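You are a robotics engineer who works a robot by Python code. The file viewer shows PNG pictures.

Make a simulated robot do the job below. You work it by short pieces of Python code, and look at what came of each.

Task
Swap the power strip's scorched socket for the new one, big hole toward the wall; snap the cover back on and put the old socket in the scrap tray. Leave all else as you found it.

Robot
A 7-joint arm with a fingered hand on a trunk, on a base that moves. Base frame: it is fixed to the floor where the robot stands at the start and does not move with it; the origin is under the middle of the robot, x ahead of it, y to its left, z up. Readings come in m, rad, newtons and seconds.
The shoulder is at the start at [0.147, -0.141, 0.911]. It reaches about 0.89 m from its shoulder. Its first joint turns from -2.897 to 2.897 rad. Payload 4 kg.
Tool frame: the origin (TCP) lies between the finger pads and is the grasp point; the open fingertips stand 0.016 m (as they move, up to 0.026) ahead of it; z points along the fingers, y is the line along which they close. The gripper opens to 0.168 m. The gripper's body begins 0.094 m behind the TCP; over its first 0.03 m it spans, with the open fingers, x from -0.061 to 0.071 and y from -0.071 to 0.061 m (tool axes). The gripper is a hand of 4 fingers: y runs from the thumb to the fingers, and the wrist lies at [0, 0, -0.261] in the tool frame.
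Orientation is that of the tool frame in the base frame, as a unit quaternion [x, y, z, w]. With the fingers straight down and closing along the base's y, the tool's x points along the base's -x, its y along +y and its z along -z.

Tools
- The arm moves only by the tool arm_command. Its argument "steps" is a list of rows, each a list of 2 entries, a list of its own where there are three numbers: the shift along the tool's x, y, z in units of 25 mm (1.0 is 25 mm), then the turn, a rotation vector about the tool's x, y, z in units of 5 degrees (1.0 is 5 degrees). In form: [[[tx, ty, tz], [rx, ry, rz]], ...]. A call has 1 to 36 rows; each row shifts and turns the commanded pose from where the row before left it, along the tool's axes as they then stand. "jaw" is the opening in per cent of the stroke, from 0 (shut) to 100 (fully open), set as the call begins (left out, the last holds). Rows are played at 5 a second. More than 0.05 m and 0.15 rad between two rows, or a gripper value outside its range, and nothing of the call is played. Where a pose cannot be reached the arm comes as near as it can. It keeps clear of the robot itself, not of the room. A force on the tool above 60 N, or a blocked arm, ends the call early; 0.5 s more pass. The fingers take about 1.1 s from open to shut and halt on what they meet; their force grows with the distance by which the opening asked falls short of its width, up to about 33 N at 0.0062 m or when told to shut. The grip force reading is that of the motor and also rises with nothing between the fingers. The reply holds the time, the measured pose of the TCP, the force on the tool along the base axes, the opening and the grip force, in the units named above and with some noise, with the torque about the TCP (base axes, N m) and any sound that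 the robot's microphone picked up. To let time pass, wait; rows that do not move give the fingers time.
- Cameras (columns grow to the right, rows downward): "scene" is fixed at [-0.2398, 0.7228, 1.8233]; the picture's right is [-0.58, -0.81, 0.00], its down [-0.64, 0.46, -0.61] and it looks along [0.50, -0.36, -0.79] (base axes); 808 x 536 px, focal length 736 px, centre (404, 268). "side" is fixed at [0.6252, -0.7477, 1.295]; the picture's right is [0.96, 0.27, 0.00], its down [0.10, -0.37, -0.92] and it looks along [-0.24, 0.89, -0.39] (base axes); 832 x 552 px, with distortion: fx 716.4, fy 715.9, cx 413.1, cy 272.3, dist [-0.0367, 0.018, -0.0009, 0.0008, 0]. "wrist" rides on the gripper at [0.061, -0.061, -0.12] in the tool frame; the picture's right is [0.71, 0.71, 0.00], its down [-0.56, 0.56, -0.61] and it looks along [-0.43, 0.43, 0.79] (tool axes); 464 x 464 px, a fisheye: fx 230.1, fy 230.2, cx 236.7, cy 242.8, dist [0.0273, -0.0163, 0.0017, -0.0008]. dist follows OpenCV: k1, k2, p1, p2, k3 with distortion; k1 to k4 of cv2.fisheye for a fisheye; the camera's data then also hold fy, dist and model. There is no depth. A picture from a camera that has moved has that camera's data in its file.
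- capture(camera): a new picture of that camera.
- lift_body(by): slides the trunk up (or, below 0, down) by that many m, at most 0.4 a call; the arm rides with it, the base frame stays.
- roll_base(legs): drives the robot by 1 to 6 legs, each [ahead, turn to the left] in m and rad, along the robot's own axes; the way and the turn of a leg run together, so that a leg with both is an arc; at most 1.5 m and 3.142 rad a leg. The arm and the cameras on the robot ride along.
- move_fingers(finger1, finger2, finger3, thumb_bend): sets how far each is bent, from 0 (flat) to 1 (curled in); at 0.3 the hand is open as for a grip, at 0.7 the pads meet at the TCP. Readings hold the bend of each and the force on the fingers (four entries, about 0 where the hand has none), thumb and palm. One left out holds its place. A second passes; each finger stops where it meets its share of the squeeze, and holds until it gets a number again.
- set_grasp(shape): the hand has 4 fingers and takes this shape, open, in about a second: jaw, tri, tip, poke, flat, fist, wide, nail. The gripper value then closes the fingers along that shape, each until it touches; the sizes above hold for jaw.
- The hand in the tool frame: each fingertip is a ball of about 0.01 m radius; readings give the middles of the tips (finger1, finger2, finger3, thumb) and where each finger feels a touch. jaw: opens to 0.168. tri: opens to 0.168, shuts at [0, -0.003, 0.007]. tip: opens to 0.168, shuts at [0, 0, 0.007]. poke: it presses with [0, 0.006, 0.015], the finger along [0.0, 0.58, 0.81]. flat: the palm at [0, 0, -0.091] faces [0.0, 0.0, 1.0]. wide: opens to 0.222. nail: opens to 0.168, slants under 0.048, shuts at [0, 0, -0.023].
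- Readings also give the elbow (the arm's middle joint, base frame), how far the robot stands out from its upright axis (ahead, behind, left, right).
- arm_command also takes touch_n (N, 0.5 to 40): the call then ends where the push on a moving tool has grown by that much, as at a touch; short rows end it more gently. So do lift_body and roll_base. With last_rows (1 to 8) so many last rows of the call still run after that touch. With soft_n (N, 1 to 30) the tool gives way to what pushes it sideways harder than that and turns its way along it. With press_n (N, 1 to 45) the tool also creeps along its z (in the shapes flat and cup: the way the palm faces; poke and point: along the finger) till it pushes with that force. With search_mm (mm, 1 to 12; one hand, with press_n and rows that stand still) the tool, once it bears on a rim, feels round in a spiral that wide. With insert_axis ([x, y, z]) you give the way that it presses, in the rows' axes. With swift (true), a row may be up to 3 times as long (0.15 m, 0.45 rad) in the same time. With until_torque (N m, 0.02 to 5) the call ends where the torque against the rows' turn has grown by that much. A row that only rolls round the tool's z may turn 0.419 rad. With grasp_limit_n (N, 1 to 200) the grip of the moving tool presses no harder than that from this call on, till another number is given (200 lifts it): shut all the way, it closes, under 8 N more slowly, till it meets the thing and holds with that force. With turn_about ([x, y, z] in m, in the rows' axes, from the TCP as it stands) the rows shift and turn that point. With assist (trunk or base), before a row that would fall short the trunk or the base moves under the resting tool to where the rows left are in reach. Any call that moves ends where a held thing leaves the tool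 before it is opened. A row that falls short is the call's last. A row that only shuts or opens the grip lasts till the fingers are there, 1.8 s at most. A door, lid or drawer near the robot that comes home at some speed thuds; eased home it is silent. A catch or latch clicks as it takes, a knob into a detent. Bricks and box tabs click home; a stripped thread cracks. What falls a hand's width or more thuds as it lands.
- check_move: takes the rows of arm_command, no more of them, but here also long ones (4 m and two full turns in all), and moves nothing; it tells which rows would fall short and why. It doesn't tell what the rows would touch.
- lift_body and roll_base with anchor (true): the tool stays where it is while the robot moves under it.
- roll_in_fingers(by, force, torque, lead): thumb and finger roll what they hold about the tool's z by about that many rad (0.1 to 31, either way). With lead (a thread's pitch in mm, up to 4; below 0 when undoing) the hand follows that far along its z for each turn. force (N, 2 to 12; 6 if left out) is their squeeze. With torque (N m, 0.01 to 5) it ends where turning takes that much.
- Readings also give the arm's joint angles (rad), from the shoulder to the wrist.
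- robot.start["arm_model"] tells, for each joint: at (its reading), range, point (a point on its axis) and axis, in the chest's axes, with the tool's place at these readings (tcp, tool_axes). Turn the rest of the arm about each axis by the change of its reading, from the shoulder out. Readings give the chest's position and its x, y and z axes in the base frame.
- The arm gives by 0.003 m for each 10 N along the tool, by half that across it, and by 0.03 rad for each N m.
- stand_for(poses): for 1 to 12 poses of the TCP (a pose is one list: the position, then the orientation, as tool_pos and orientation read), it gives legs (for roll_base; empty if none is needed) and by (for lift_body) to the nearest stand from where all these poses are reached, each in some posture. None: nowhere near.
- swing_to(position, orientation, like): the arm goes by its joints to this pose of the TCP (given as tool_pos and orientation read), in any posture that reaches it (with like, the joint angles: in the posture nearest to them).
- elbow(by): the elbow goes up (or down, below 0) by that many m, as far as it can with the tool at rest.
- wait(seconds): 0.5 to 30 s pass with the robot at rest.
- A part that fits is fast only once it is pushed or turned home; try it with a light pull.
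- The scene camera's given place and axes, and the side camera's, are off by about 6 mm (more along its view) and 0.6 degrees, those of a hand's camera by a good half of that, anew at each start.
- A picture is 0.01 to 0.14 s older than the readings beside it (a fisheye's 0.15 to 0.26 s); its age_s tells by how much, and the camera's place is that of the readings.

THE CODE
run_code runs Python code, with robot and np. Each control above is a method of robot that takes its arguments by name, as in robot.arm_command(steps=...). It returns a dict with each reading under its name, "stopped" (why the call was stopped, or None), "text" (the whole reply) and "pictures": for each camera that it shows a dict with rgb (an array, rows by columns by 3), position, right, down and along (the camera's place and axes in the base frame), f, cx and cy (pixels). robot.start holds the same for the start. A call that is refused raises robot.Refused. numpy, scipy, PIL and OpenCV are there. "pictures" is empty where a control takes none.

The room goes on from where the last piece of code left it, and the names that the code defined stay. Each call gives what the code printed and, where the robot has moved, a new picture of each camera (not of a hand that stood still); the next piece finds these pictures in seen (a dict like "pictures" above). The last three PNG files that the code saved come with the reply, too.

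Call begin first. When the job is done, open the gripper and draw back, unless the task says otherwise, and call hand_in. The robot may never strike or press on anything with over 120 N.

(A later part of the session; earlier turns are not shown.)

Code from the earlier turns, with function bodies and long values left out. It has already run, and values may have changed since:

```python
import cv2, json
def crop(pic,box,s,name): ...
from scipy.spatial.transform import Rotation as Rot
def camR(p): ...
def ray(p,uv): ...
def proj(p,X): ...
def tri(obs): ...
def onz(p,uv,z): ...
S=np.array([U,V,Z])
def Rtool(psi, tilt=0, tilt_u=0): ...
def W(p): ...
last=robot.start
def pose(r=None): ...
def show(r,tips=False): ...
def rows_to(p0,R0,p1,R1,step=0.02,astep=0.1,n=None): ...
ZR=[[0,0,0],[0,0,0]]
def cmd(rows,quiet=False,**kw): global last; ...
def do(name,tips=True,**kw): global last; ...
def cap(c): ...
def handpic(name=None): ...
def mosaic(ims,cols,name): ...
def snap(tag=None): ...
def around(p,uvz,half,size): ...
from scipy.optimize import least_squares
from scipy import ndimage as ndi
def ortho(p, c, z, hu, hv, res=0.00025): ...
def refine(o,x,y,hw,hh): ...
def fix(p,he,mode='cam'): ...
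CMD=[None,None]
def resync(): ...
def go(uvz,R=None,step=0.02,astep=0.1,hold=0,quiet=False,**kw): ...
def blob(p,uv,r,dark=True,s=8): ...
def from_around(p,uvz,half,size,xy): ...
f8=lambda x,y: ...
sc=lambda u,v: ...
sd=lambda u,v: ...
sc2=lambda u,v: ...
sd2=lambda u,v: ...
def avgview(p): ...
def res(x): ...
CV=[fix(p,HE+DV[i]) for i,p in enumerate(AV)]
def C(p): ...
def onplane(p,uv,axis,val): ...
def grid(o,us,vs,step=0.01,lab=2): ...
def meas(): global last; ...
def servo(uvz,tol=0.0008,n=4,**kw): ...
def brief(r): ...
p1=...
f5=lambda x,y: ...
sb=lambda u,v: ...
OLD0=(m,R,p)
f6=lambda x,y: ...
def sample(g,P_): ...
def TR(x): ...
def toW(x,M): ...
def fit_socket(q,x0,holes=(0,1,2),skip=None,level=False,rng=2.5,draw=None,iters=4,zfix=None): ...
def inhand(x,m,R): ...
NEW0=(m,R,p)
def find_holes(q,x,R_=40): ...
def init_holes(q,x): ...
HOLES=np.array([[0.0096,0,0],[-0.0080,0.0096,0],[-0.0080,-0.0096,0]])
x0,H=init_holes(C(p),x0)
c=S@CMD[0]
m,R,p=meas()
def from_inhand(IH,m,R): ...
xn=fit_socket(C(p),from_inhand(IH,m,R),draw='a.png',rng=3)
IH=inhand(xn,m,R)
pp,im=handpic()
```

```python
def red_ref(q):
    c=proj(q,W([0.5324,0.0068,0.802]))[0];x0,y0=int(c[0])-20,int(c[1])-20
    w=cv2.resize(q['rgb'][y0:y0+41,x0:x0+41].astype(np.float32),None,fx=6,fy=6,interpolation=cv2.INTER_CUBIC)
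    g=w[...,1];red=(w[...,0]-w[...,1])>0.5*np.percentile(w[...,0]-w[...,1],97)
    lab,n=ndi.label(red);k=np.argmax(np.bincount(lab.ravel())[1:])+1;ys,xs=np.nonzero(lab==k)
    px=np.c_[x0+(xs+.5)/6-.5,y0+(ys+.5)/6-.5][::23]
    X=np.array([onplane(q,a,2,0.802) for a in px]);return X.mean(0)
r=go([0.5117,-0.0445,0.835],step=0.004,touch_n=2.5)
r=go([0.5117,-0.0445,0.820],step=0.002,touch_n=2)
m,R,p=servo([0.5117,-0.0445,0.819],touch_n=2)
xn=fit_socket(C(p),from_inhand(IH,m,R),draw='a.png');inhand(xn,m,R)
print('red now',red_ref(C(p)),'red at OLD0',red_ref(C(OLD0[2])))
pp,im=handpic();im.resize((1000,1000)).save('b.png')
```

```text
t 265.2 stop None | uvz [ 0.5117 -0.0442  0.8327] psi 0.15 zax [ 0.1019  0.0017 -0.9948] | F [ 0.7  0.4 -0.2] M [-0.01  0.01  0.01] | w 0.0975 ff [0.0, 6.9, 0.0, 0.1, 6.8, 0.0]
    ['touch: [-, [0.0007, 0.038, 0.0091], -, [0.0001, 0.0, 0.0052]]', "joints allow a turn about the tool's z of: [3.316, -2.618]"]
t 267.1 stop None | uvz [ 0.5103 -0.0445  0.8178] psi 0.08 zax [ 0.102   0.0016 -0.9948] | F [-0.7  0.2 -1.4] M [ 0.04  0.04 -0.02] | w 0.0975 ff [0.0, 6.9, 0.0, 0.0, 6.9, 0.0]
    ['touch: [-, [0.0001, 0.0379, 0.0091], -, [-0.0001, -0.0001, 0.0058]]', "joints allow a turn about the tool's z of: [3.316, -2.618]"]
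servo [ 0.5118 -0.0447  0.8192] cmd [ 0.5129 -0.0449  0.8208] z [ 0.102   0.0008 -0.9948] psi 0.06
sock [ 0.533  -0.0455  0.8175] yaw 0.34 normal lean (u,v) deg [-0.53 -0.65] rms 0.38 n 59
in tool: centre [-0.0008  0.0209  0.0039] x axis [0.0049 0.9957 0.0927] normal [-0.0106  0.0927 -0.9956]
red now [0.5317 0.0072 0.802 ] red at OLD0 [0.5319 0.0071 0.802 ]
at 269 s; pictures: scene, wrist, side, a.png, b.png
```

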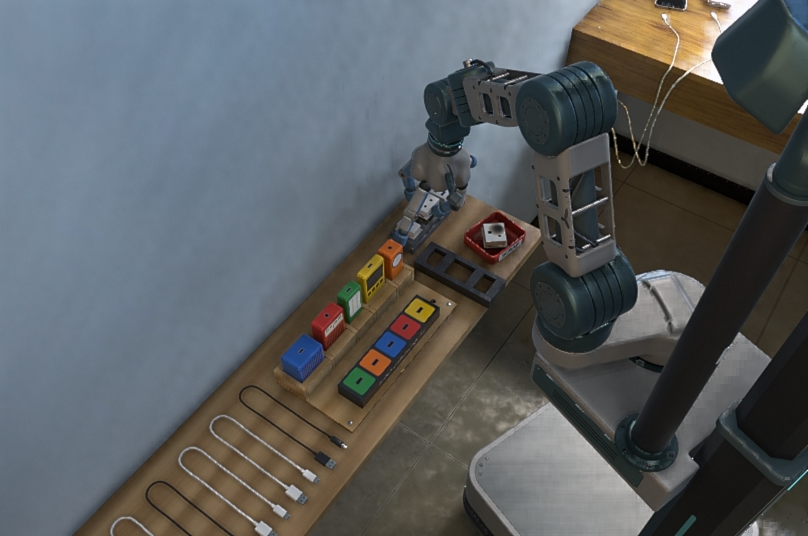

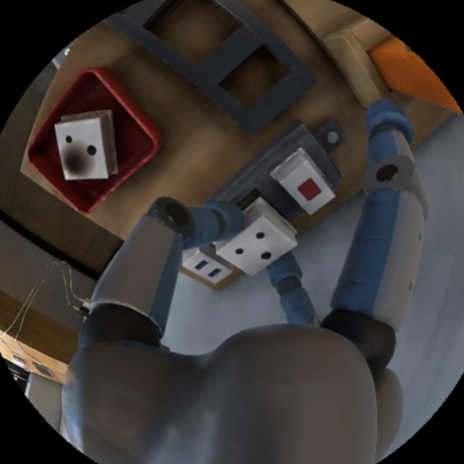

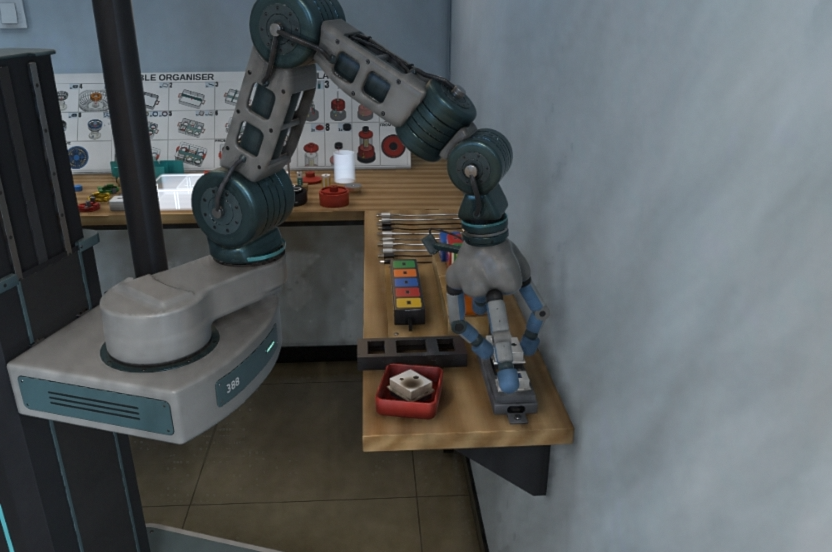

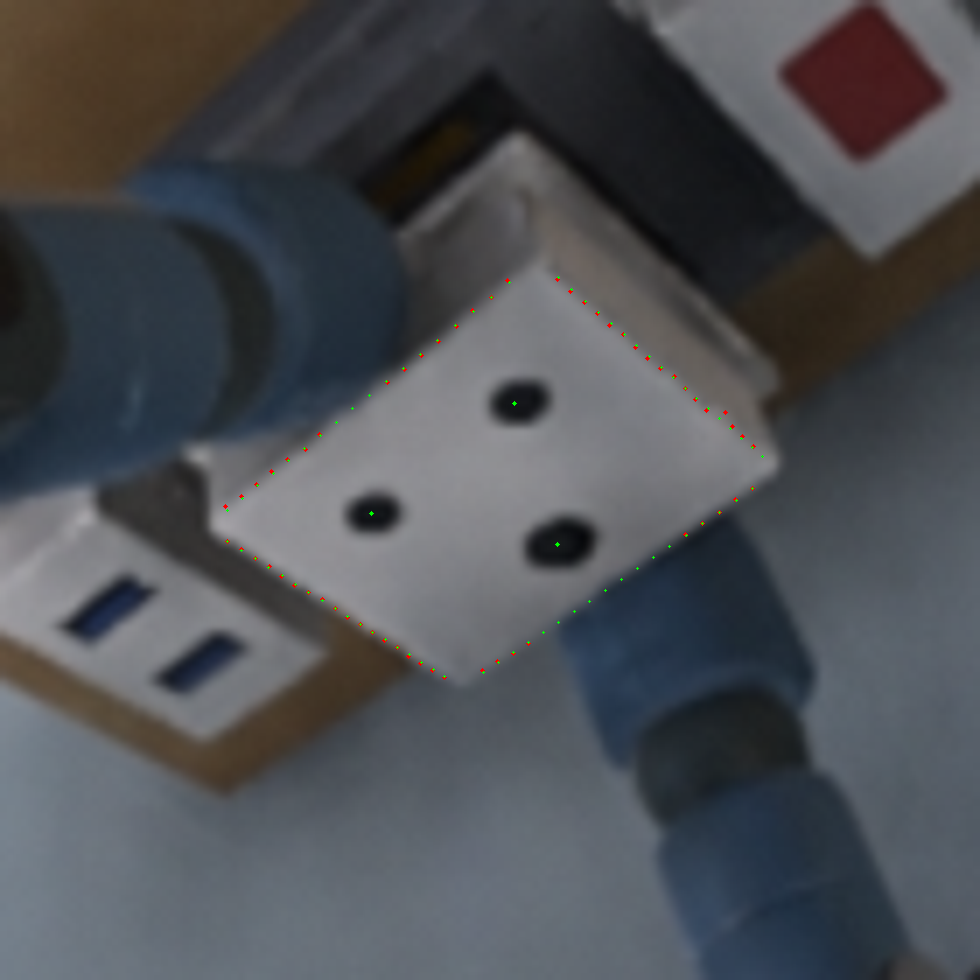

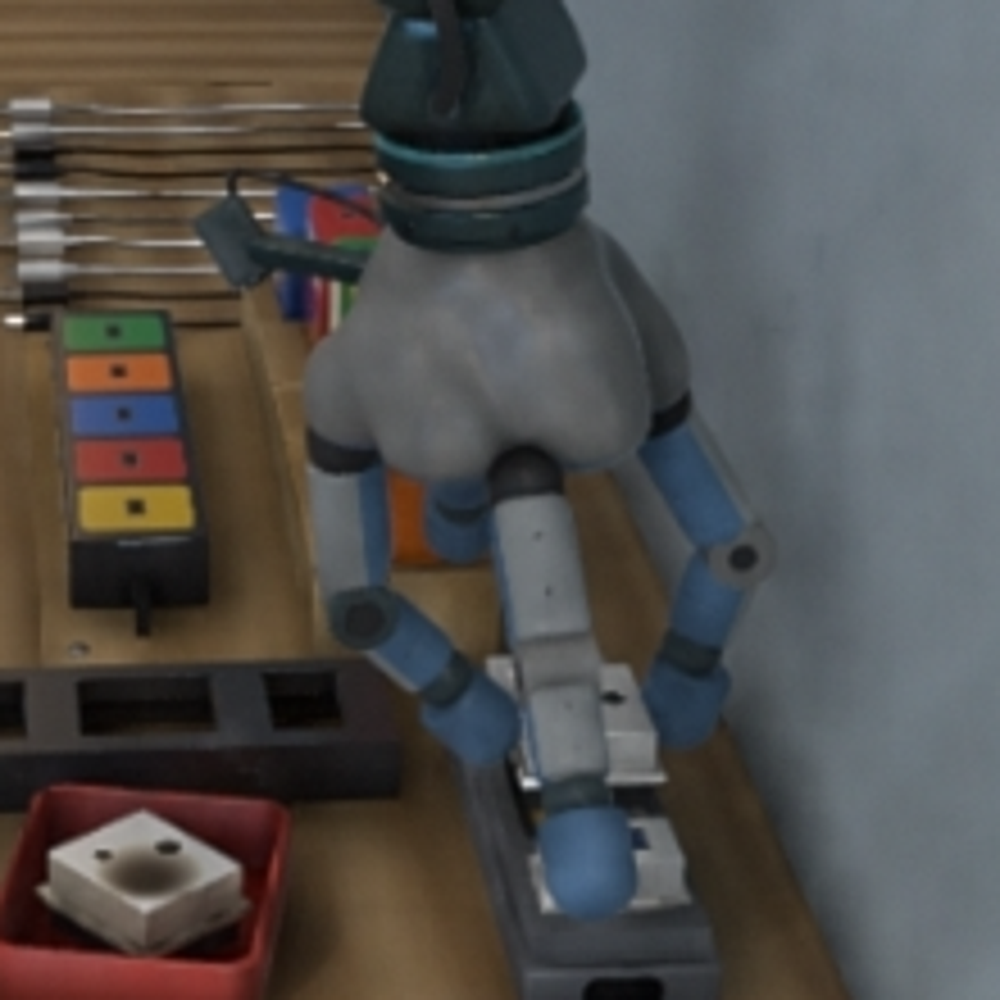

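```python
c=S@CMD[0]+np.array([-0.0007,0.0002,0])
for i in range(1,19):
    r=go([c[0],c[1],c[2]-0.001*i],hold=2,quiet=True);f=brief(r)
    if r['stopped'] or np.linalg.norm(f)>3.5:break
m,R,p=meas();print(m,S@CMD[0]);show(last,True)
xn=fit_socket(C(p),from_inhand(IH,m,R),draw='a.png');inhand(xn,m,R)
print('red now',red_ref(C(p)))
pp,im=handpic();im.resize((1000,1000)).save('b.png')
```

```text
[ 0.5123 -0.0449  0.8191] F [ 0.3 -0.1 -0.6] M [0.02 0.02 0.02] w 0.0975 [0.0, 6.8, 0.0, 0.0, 6.8, 0.0]  
[ 0.5115 -0.0454  0.8173] F [ 0.  -0.1 -0.5] M [0.02 0.02 0.01] w 0.0975 [0.0, 6.8, 0.1, 0.0, 6.8, 0.0]  
[ 0.5114 -0.0446  0.8176] F [0.2 0.2 0. ] M [ 0.03 -0.01  0.  ] w 0.0975 [0.1, 6.8, 0.0, 0.1, 6.7, 0.0]  
[ 0.5115 -0.045   0.816 ] F [ 0.1  0.2 -0.6] M [0.02 0.03 0.02] w 0.0975 [0.0, 6.9, 0.1, 0.1, 6.8, 0.0]  
[ 0.512  -0.0459  0.8132] F [ 0.4 -0.4 -0.6] M [-0.02 -0.    0.04] w 0.0975 [0.0, 6.8, 0.1, 0.0, 6.8, 0.0]  
[ 0.5104 -0.0445  0.8128] F [-0.5 -0.1 -0.4] M [ 0.03  0.05 -0.03] w 0.0975 [0.0, 6.8, 0.1, 0.0, 6.8, 0.0]  
[ 0.5127 -0.0436  0.8119] F [-0.3  0.  -0.4] M [-0.01  0.01  0.02] w 0.0975 [0.0, 6.7, 0.0, 0.0, 6.8, 0.1]  
[ 0.512  -0.0427  0.8114] F [ 0.4 -0.2 -0.2] M [ 0.    0.01 -0.01] w 0.0975 [0.0, 6.8, 0.1, 0.0, 6.8, 0.0]  
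[ 0.5121 -0.0456  0.8097] F [-0.1  0.3  0.1] M [-0.04  0.    0.  ] w 0.0975 [0.1, 6.8, 0.1, 0.0, 6.8, 0.0]  
[ 0.5121 -0.0464  0.8102] F [0.7 0.2 0.2] M [ 0.04 -0.01 -0.01] w 0.0975 [0.0, 7.1, 0.0, 0.1, 6.6, 0.0]  
[ 0.5129 -0.0448  0.8099] F [0.7 0.3 1.4] M [-0.01 -0.01  0.01] w 0.0975 [0.0, 7.1, 0.0, 0.1, 7.0, 0.0]  
[ 0.5115 -0.0452  0.8082] F [-0.7 -0.1  2.2] M [-0.03  0.01  0.02] w 0.0975 [0.1, 7.1, 0.0, 0.0, 7.6, 0.1]  
[ 0.5135 -0.045   0.807 ] F [-0.6 -0.3  3.3] M [-0.01 -0.03 -0.01] w 0.0975 [0.0, 7.2, 0.1, 0.0, 7.9, 0.1]  
[ 0.5134 -0.045   0.807 ] F [-0.3 -0.6  3.5] M [ 0.02 -0.03 -0.02] w 0.0975 [0.0, 7.3, 0.1, 0.0, 8.0, 0.0]  
[ 0.5123 -0.0451  0.8074] [ 0.5122 -0.0447  0.8068]
t 279.4 stop None | uvz [ 0.5135 -0.045   0.807 ] psi -0.01 zax [ 0.1031 -0.0001 -0.9947] | F [-0.7  0.5  4.1] M [ 0.   -0.05  0.  ] | w 0.0975 ff [0.0, 7.2, 0.0, 0.0, 8.0, 0.0]
    ['mean force: [-0.62, -0.34, 3.68]', 'touch: [-, [-0.0004, 0.0393, 0.009], -, [-0.0001, 0.0008, 0.0051]]']
   bend [0.16, 0.52, 0.05, 0.72] tips [[0.1123, -0.0008, -0.0026], [-0.0004, 0.0457, 0.0092], [-0.1236, -0.0001, -0.0133], [0.0007, -0.0056, 0.0056]] q [-1.18, 1.302, 0.307, 1.984, -0.063, 0.754, -0.41]
sock [ 0.5337 -0.0458  0.8067] yaw 0.29 normal lean (u,v) deg [-0.09 -0.84] rms 0.39 n 57
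in tool: centre [-0.0007  0.0211  0.0029] x axis [0.0052 0.9947 0.1027] normal [-0.0151  0.1028 -0.9946]
red now [0.5327 0.0074 0.802 ]
at 279 s; pictures: scene, wrist, side, a.png, b.png
```

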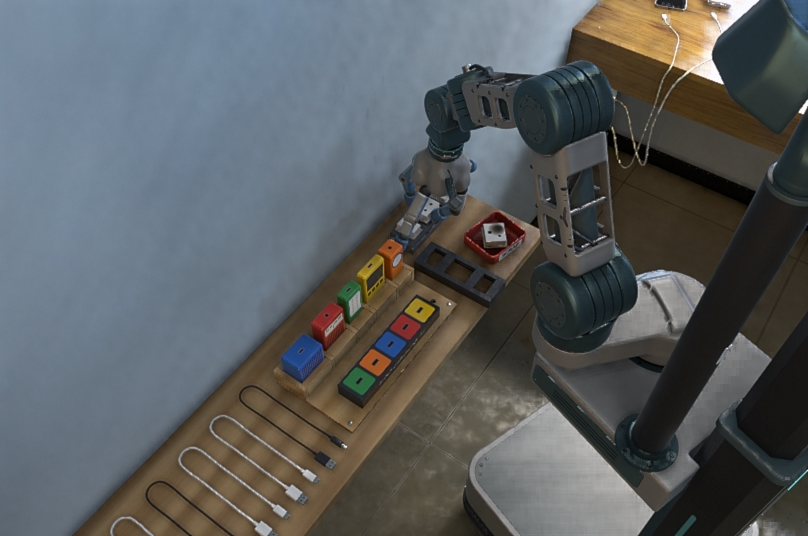

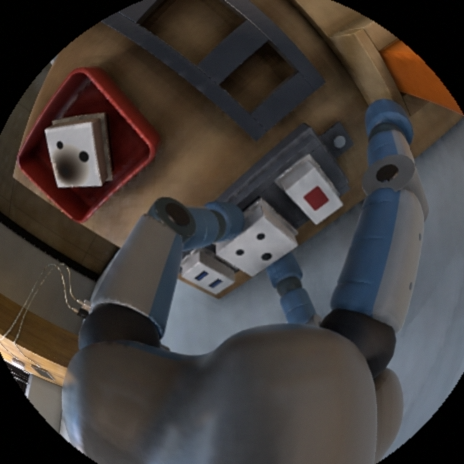

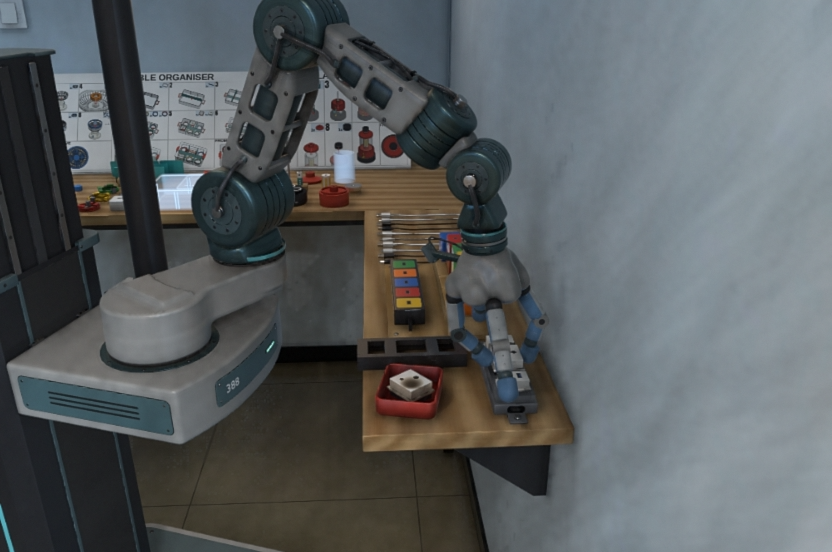

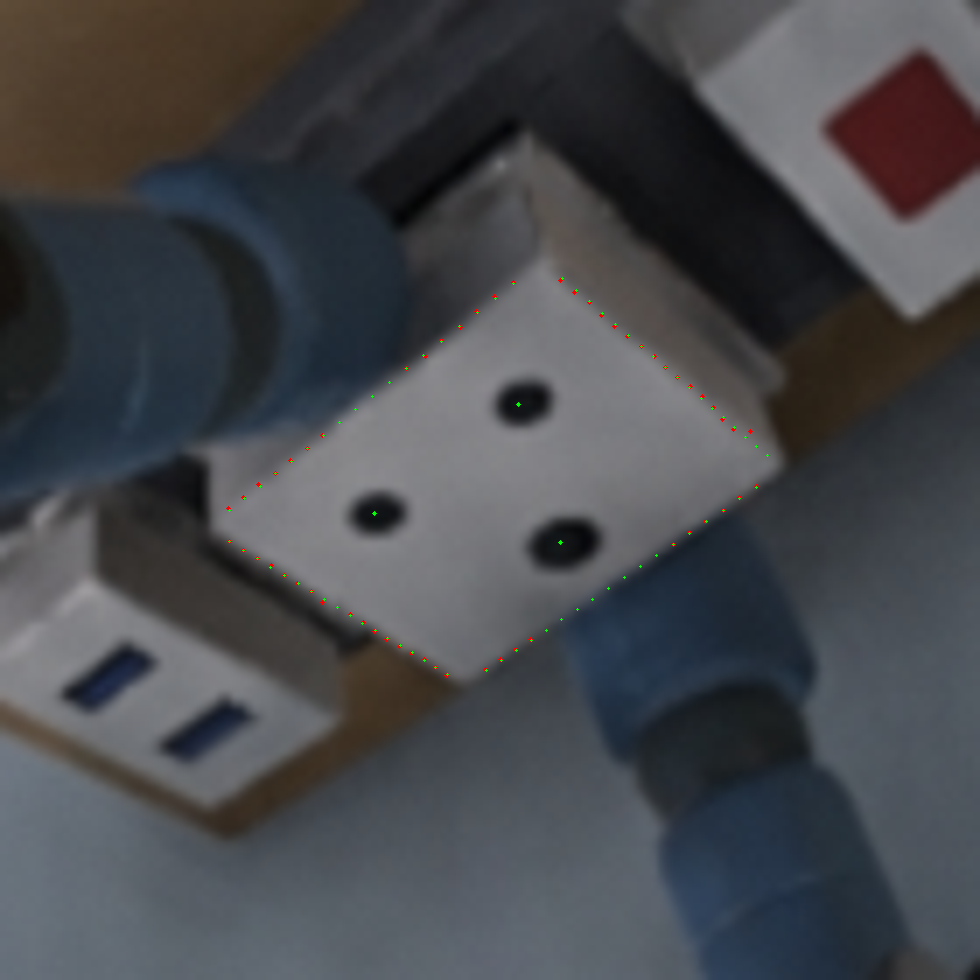

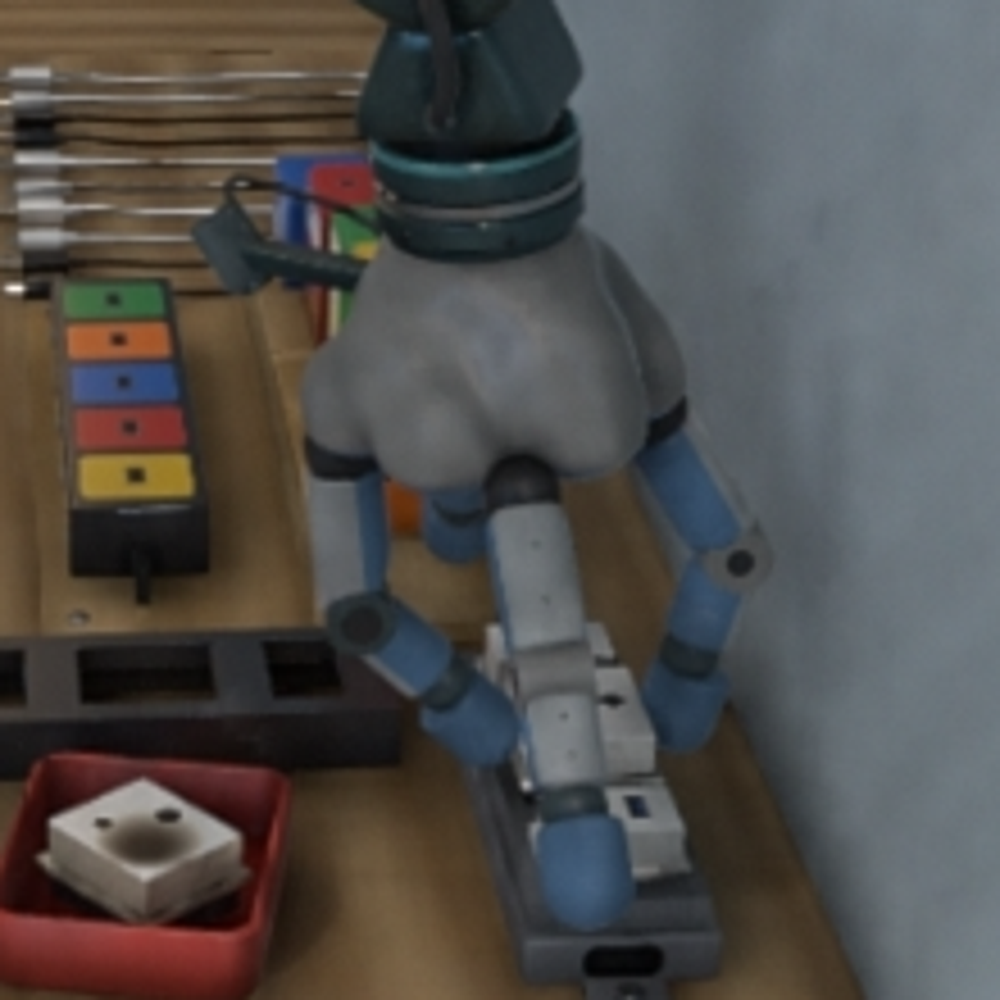

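```python
c=S@CMD[0]
for i in range(1,10):
    r=go([c[0]-0.0001*i,c[1],c[2]-0.001*i],hold=2,quiet=True);f=brief(r);print('    ',r.get('touch'))
    if r['stopped'] or np.linalg.norm(f)>10 or 'heard' in r['text']:break
m,R,p=meas();print(m,S@CMD[0]);show(last,True)
xn=fit_socket(C(p),xn-[0,0,0.003,0,0,0],draw='a.png',rng=3);inhand(xn,m,R)
print('red now',red_ref(C(p)))
pp,im=handpic();im.resize((1000,1000)).save('b.png')
```

```text
[ 0.5134 -0.0451  0.8066] F [-0.8  0.1  4.4] M [-0.02 -0.1   0.01] w 0.0975 [0.0, 7.1, 0.0, 0.0, 8.3, 0.1]  
     [None, [-0.0001, 0.0392, 0.0092], None, [0.0002, -0.0001, 0.0059]]
[ 0.5123 -0.0456  0.8069] F [-1.  -0.5  5.8] M [-0.03 -0.11 -0.02] w 0.0974 [0.0, 7.3, 0.0, 0.0, 8.7, 0.0]  
     [None, [0.0001, 0.039, 0.0088], None, [-0.0004, 0.0001, 0.0061]]
[ 0.5123 -0.0449  0.8038] F [-1.  -0.3  6.9] M [-0.05 -0.1  -0.03] w 0.0974 [0.0, 7.3, 0.0, 0.0, 9.5, 0.0]  
     [None, [0.0, 0.0386, 0.0091], None, [-0.0004, -0.0006, 0.0059]]
[ 0.5121 -0.0451  0.8035] F [-1.1 -0.9  7.5] M [ 0.02 -0.18 -0.03] w 0.0974 [0.0, 7.4, 0.0, 0.0, 9.2, 0.0]  
     [None, [0.0002, 0.0394, 0.0086], None, [-0.0002, 0.0001, 0.0058]]
[ 0.5143 -0.0449  0.8039] F [ 0.9 -0.8  7. ] M [-0.03 -0.03  0.  ] w 0.098 [0.0, 5.9, 0.0, 0.1, 4.8, 0.1] stopped in row 3: the held thing left the tool; the commanded pose is now the measured one 
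     [None, [-0.0001, 0.0347, 0.0089], None, [0.0001, -0.0058, 0.0125]]
[ 0.5132 -0.045   0.8033] [ 0.5143 -0.0449  0.8039]
t 284.1 stop None | uvz [ 0.5138 -0.0442  0.8032] psi -0.00 zax [ 0.1114 -0.0015 -0.9938] | F [-2.9  0.2  2.2] M [ 0.02 -0.05  0.02] | w 0.0974 ff [0.0, 7.2, 0.1, 0.0, 8.9, 0.1]
    ['mean force: [-2.28, -1.16, 2.37]', 'touch: [-, [-0.0003, 0.0374, 0.01], -, [-0.0001, -0.0028, 0.01]]']
   bend [0.16, 0.53, 0.05, 0.7] tips [[0.1123, -0.0008, -0.0026], [0.0, 0.0444, 0.0093], [-0.1236, -0.0001, -0.0133], [0.0006, -0.0082, 0.0066]] q [-1.18, 1.304, 0.314, 1.991, -0.063, 0.735, -0.41]
sock [ 0.5347 -0.0465  0.8013] yaw -1.53 normal lean (u,v) deg [1.17 1.14] rms 0.41 n 44
in tool: centre [-0.0015  0.0212  0.0044] x axis [-0.0259  0.991   0.1314] normal [ 0.0177  0.1318 -0.9911]
red now [0.5317 0.0073 0.802 ]
at 284 s; pictures: scene, wrist, side, a.png, b.png
```

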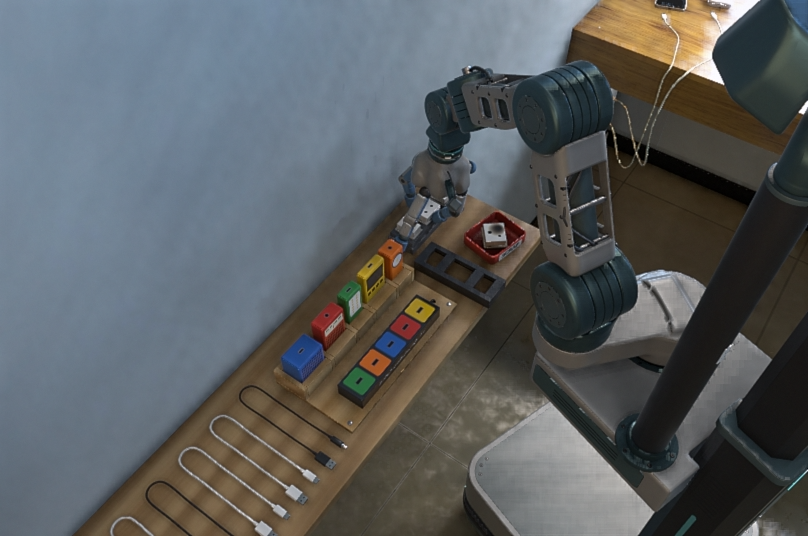

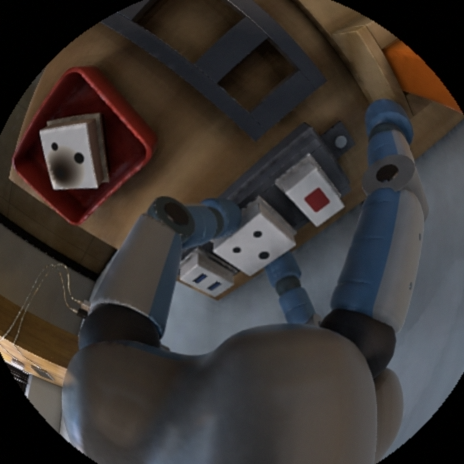

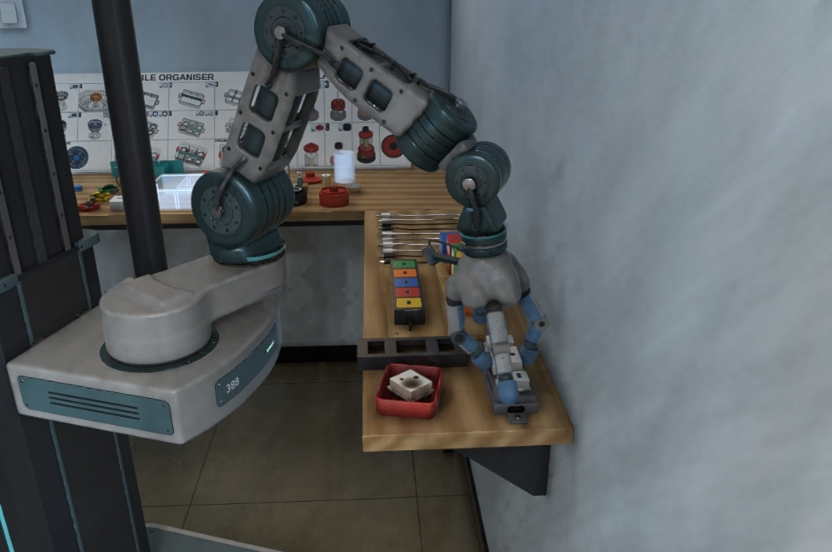

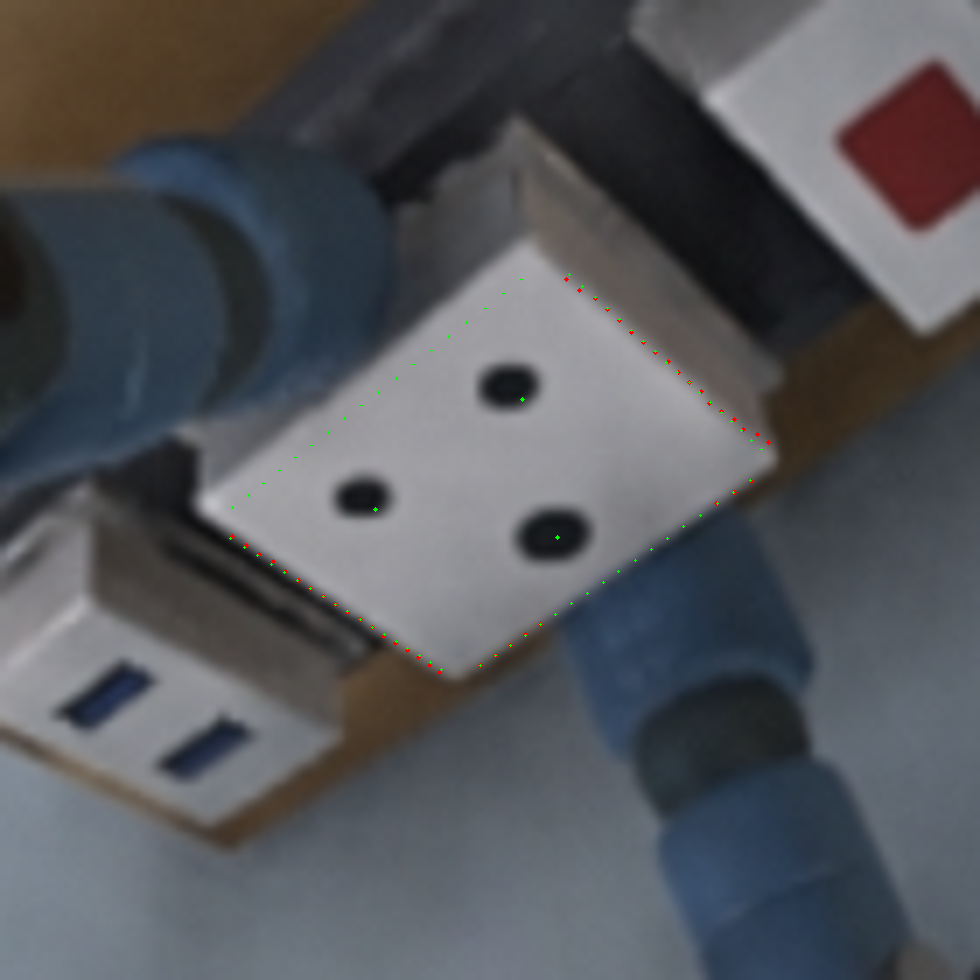

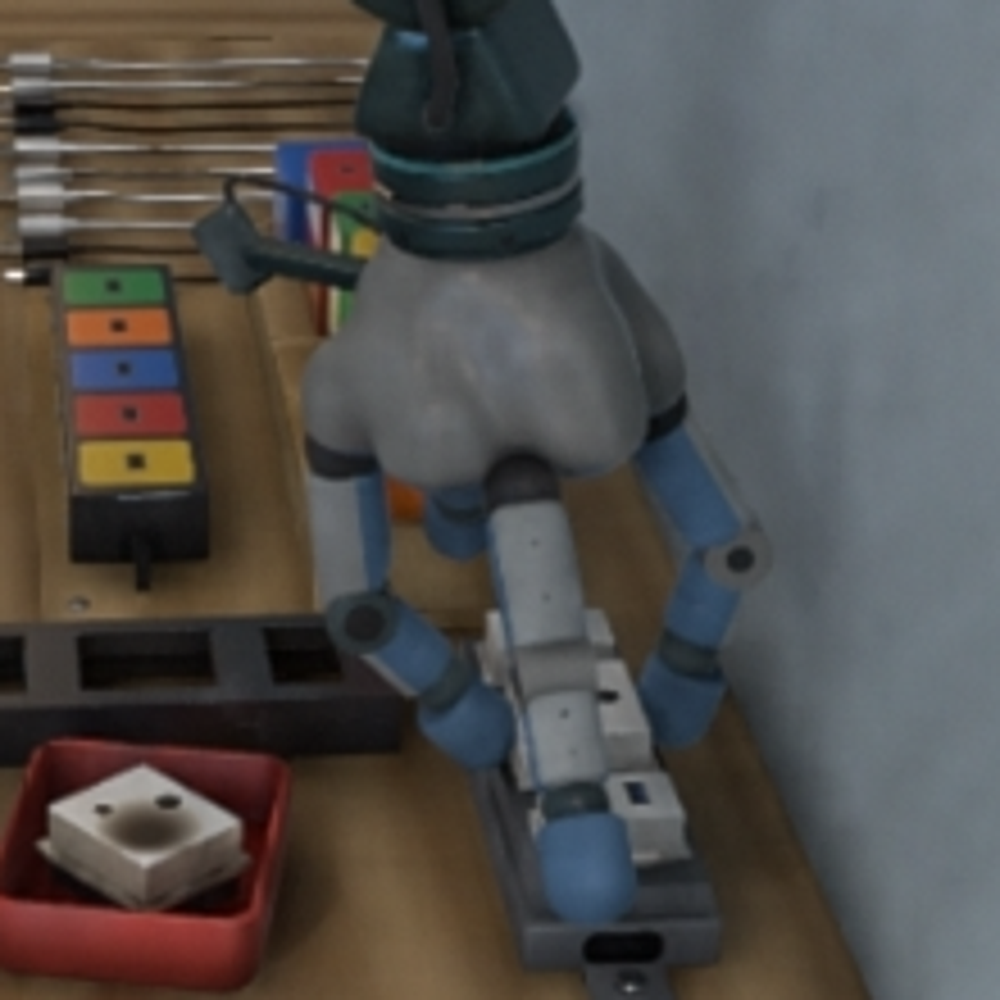

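```python
r=do('move_fingers',finger2=0.51,thumb_bend=0.675)
m,R,p=meas();print(m);show(last,True)
x0,H=init_holes(C(p),np.array([0.532,-0.0452,0.804,0,0,0]));xn=fit_socket(C(p),x0,draw='a.png',rng=3);print('red now',red_ref(C(p)))
c=S@CMD[0]
r=go([c[0],c[1],0.835],step=0.003,touch_n=2.5)
r=go([0.47,c[1],0.86],step=0.01)
crop(cap('side'),(460,310,580,440),8,'b.png')
m,R,p=meas();x0,H=init_holes(C(p),xn);xn=fit_socket(C(p),x0,draw='c.png',rng=3);print('red now',red_ref(C(p)))
```

```text
t 285.4 stop None | uvz [ 0.5148 -0.0456  0.8031] psi 0.09 zax [ 0.1115 -0.0014 -0.9938] | F [-0.2  0.5 -0.4] M [-0.    0.02  0.03] | w 0.0984 ff [0.0, 0.0, 0.1, 0.0, 0.1, 0.0]
    ['mean force: [-0.42, -0.37, 0.61]']
   bend [0.16, 0.51, 0.05, 0.66] tips [[0.1123, -0.0008, -0.0026], [-0.0001, 0.0484, 0.0071], [-0.1236, -0.0001, -0.0133], [-0.0004, -0.0163, 0.0061]] q [-1.18, 1.3, 0.316, 1.99, -0.063, 0.733, -0.41]
[ 0.5144 -0.046   0.8033]
t 286.0 stop None | uvz [ 0.5147 -0.0456  0.8031] psi 0.09 zax [ 0.1115 -0.0014 -0.9938] | F [-0.3  0.4 -0.2] M [0.03 0.01 0.02] | w 0.0984 ff [0.1, 0.0, 0.0, 0.1, 0.1, 0.0]
    ['mean force: [-0.19, 0.02, 0.18]']
   bend [0.16, 0.51, 0.05, 0.66] tips [[0.1123, -0.0008, -0.0026], [-0.0001, 0.0484, 0.0071], [-0.1236, -0.0001, -0.0133], [-0.0004, -0.0163, 0.0061]] q [-1.18, 1.3, 0.316, 1.99, -0.063, 0.733, -0.41]
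sock [ 0.5316 -0.0467  0.8038] yaw 0.64 normal lean (u,v) deg [-3.53 -1.13] rms 0.33 n 65
red now [0.5323 0.0062 0.802 ]
t 288.7 stop None | uvz [ 0.5152 -0.0445  0.8344] psi 0.10 zax [ 0.111  -0.0042 -0.9938] | F [ 1.   0.1 -0.3] M [0.01 0.01 0.02] | w 0.0984 ff [0.0, 0.0, 0.0, 0.0, 0.1, 0.1]
    ["joints allow a turn about the tool's z of: [3.316, -2.618]"]
t 290.2 stop None | uvz [ 0.47   -0.0448  0.8594] psi 0.09 zax [ 0.1115 -0.0014 -0.9938] | F [-0.   0.5  0.2] M [ 0.01 -0.   -0.03] | w 0.0984 ff [0.0, 0.1, 0.1, 0.0, 0.0, 0.0]
    ["joints allow a turn about the tool's z of: [3.316, -2.443]"]
sock [ 0.5203 -0.0479  0.821 ] yaw 40.66 normal lean (u,v) deg [13.35 -4.01] rms 0.53 n 21
red now [0.5324 0.0076 0.802 ]
at 291 s; pictures: scene, wrist, side, a.png, b.png, c.png
```

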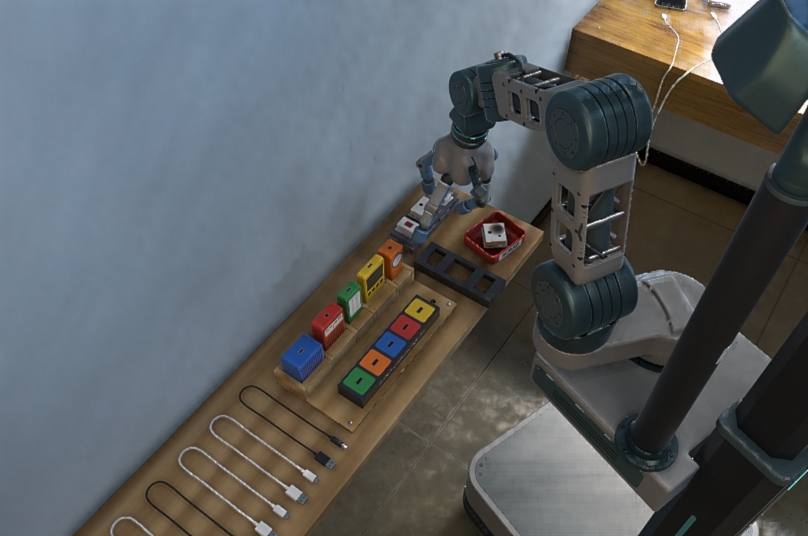

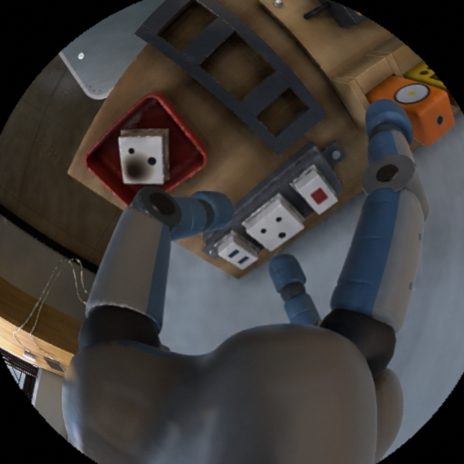

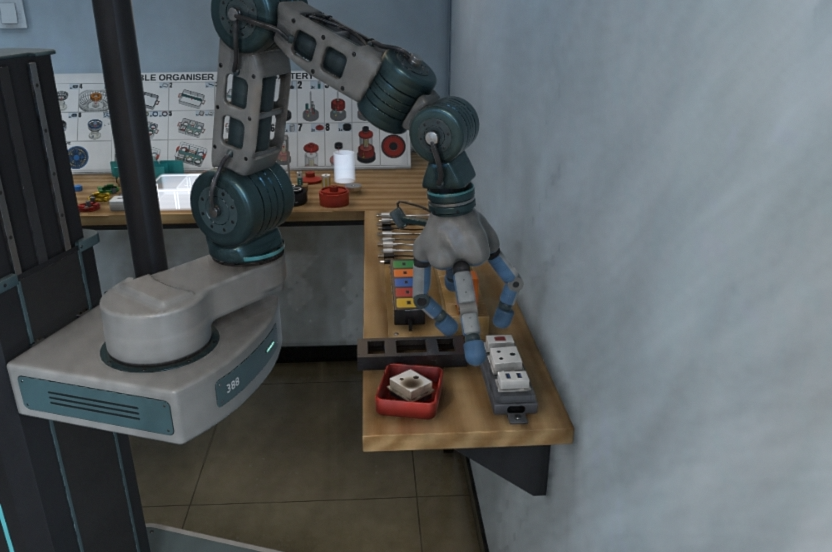

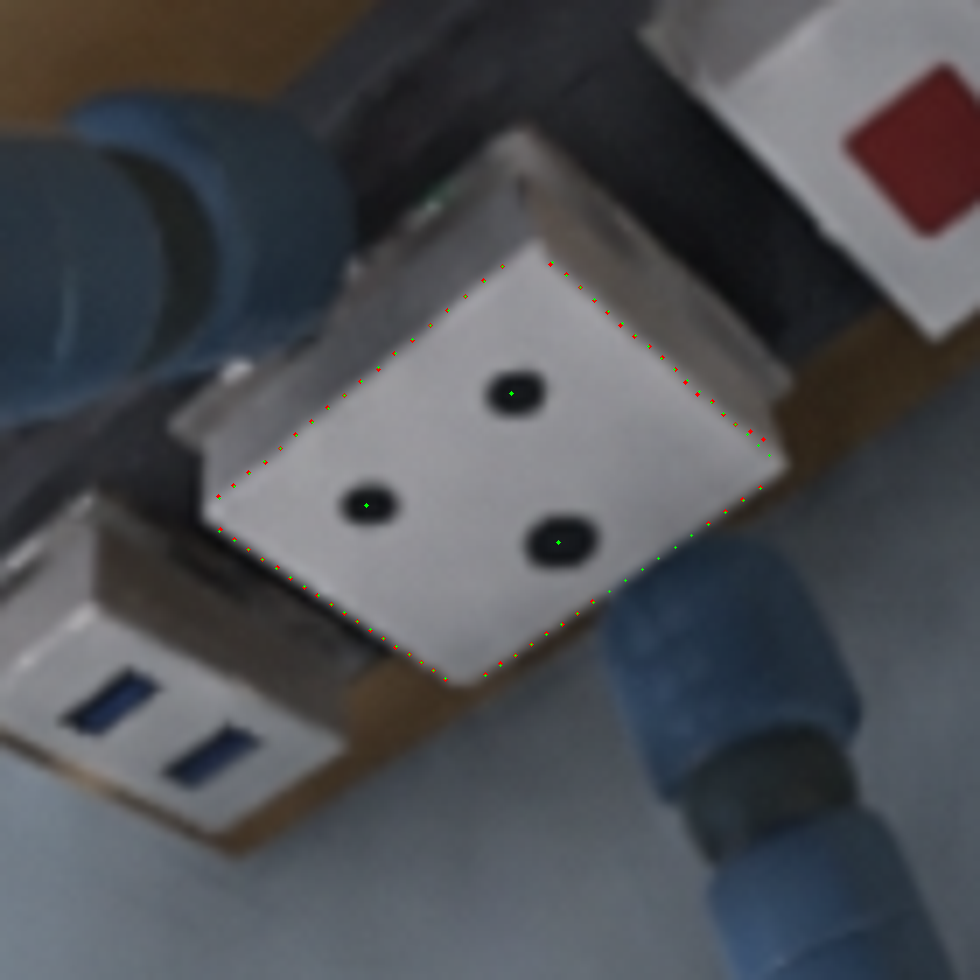

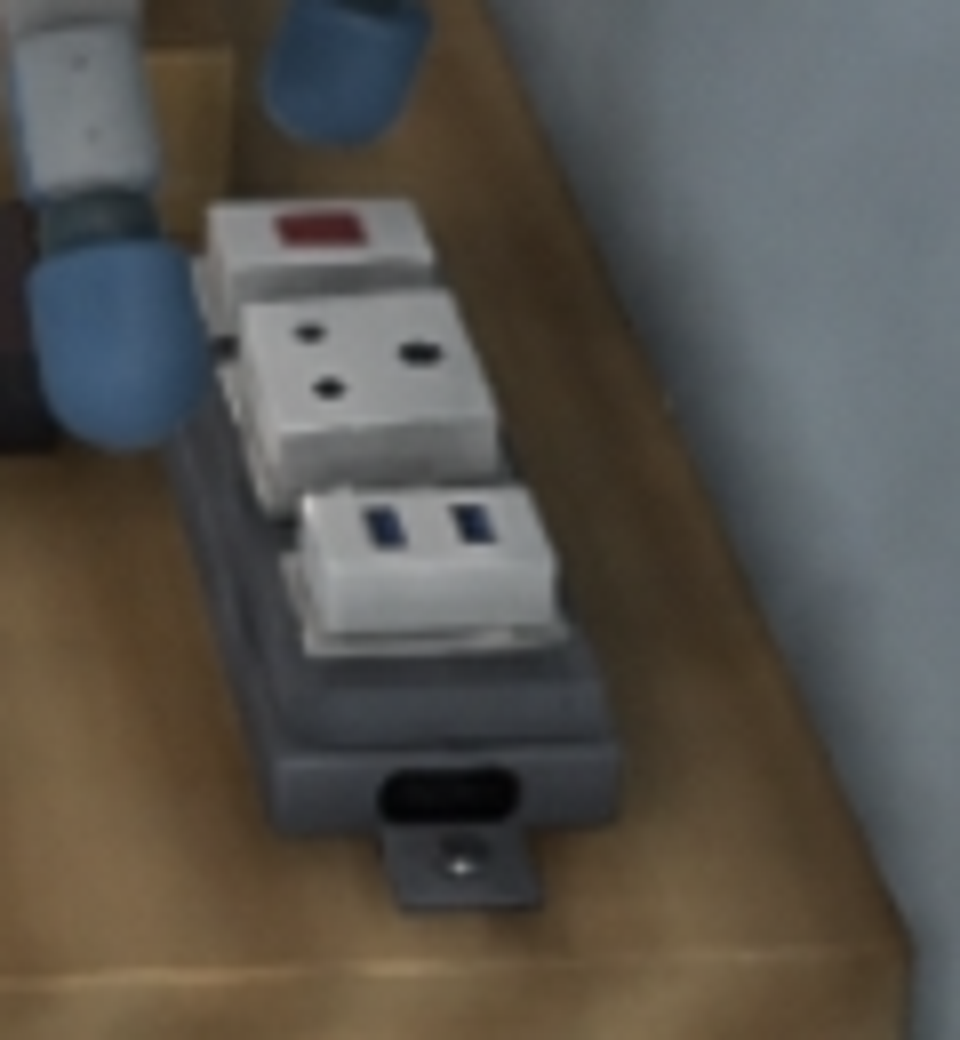

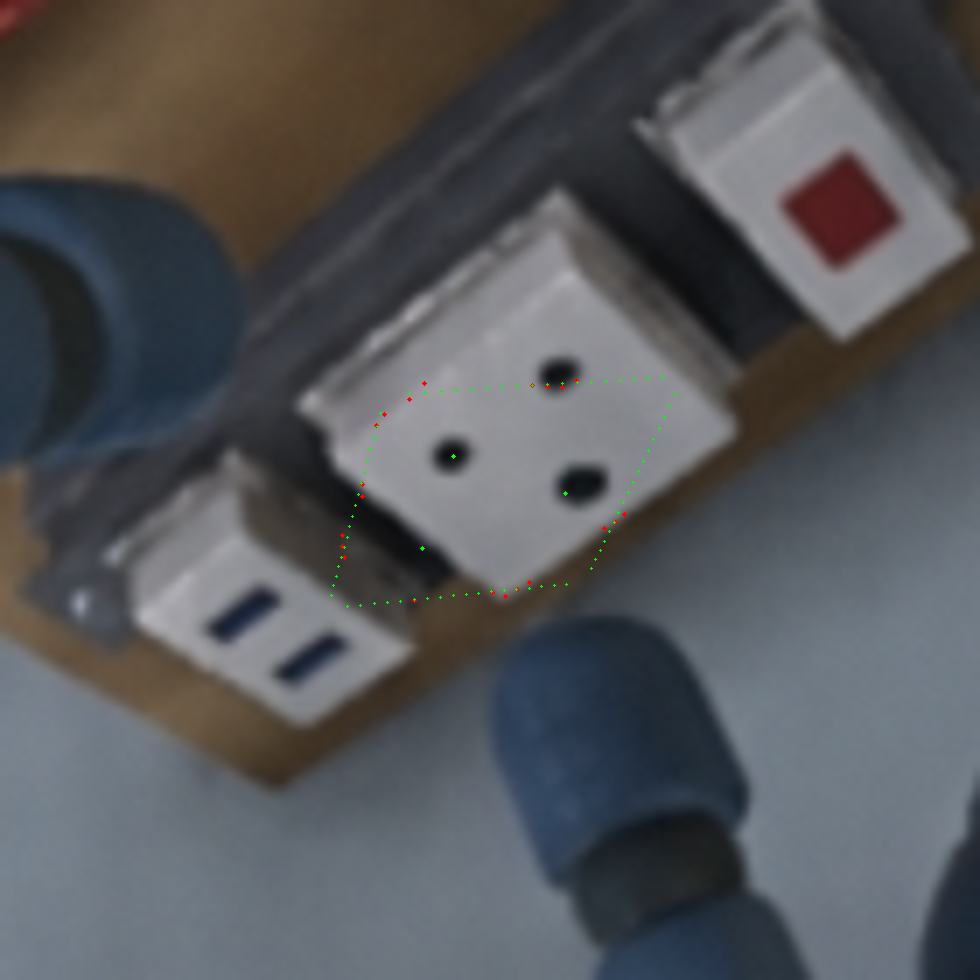

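```python
go([0.47,-0.045,0.88],Rtool(45))
do('set_grasp',shape='jaw',tips=False)
r=cmd([ZR]*3,jaw=9);show(r,True)
go([0.532,-0.0452,0.86],step=0.01,touch_n=3)
r=go([0.533,-0.0452,0.83],step=0.004,touch_n=2.5)
m,R,p=servo([0.5335,-0.0452,0.828])
pp,im=handpic();im.resize((1000,1000)).save('b.png')
```

```text
t 292.8 stop None | uvz [ 0.4707 -0.0458  0.8796] psi 45.35 zax [-0.0011 -0.0017 -1.    ] | F [0.2 0.8 0.6] M [ 0.02 -0.04 -0.02] | w 0.0984 ff [0.0, 0.0, 0.1, 0.0, 0.0, 0.1]
    ["joints allow a turn about the tool's z of: [4.189, -1.745]"]
t 293.7 stop None | uvz [ 0.4707 -0.0457  0.8794] psi 45.12 zax [ 0.0028  0.0006 -1.    ] | F [ 0.7 -0.4  0. ] M [ 0.03 -0.02  0.01] | w 0.1673 ff [0.0, 0.0, 0.1, 0.1, 0.0, 0.0]
t 296.6 stop None | uvz [ 0.4707 -0.0457  0.8794] psi 45.12 zax [ 0.0028  0.0006 -1.    ] | F [-0.4 -0.9  0.1] M [-0.02  0.02  0.02] | w 0.0134 ff [0.1, 0.1, 0.1, 0.1, 0.0, 0.0]
    ['mean force: [0.08, -0.12, -0.02]', "joints allow a turn about the tool's z of: [4.189, -1.745]"]
t 296.6 stop None | uvz [ 0.4707 -0.0457  0.8794] psi 45.12 zax [ 0.0028  0.0006 -1.    ] | F [-0.4 -0.9  0.1] M [-0.02  0.02  0.02] | w 0.0134 ff [0.1, 0.1, 0.1, 0.1, 0.0, 0.0]
    ['mean force: [0.08, -0.12, -0.02]', "joints allow a turn about the tool's z of: [4.189, -1.745]"]
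   bend [0.66, 0.66, 0.66, 0.67] tips [[0.017, 0.0001, 0.0081], [0.0, 0.016, 0.0069], [-0.0163, -0.0007, 0.0075], [0.0001, -0.0161, 0.0076]] q [-1.11, 1.229, 0.089, 1.988, 0.002, 1.063, -1.237]
t 299.6 stop None | uvz [ 0.5325 -0.0454  0.8581] psi 45.12 zax [ 0.  0. -1.] | F [-0.5  0.4  1.4] M [-0.   -0.01 -0.02] | w 0.0134 ff [0.0, 0.0, 0.1, 0.0, 0.1, 0.1]
    ["joints allow a turn about the tool's z of: [4.189, -1.92]"]
t 301.5 stop None | uvz [ 0.534  -0.0458  0.8282] psi 45.12 zax [ 0.0028  0.0006 -1.    ] | F [-0.9  0.3  0.1] M [0.   0.04 0.02] | w 0.0134 ff [0.0, 0.1, 0.0, 0.0, 0.1, 0.0]
    ["joints allow a turn about the tool's z of: [4.189, -1.92]"]
servo [ 0.5328 -0.045   0.8283] cmd [ 0.5335 -0.0444  0.8296] z [ 0.0023  0.0004 -1.    ] psi 45.09
at 305 s; pictures: scene, wrist, side, b.png
```

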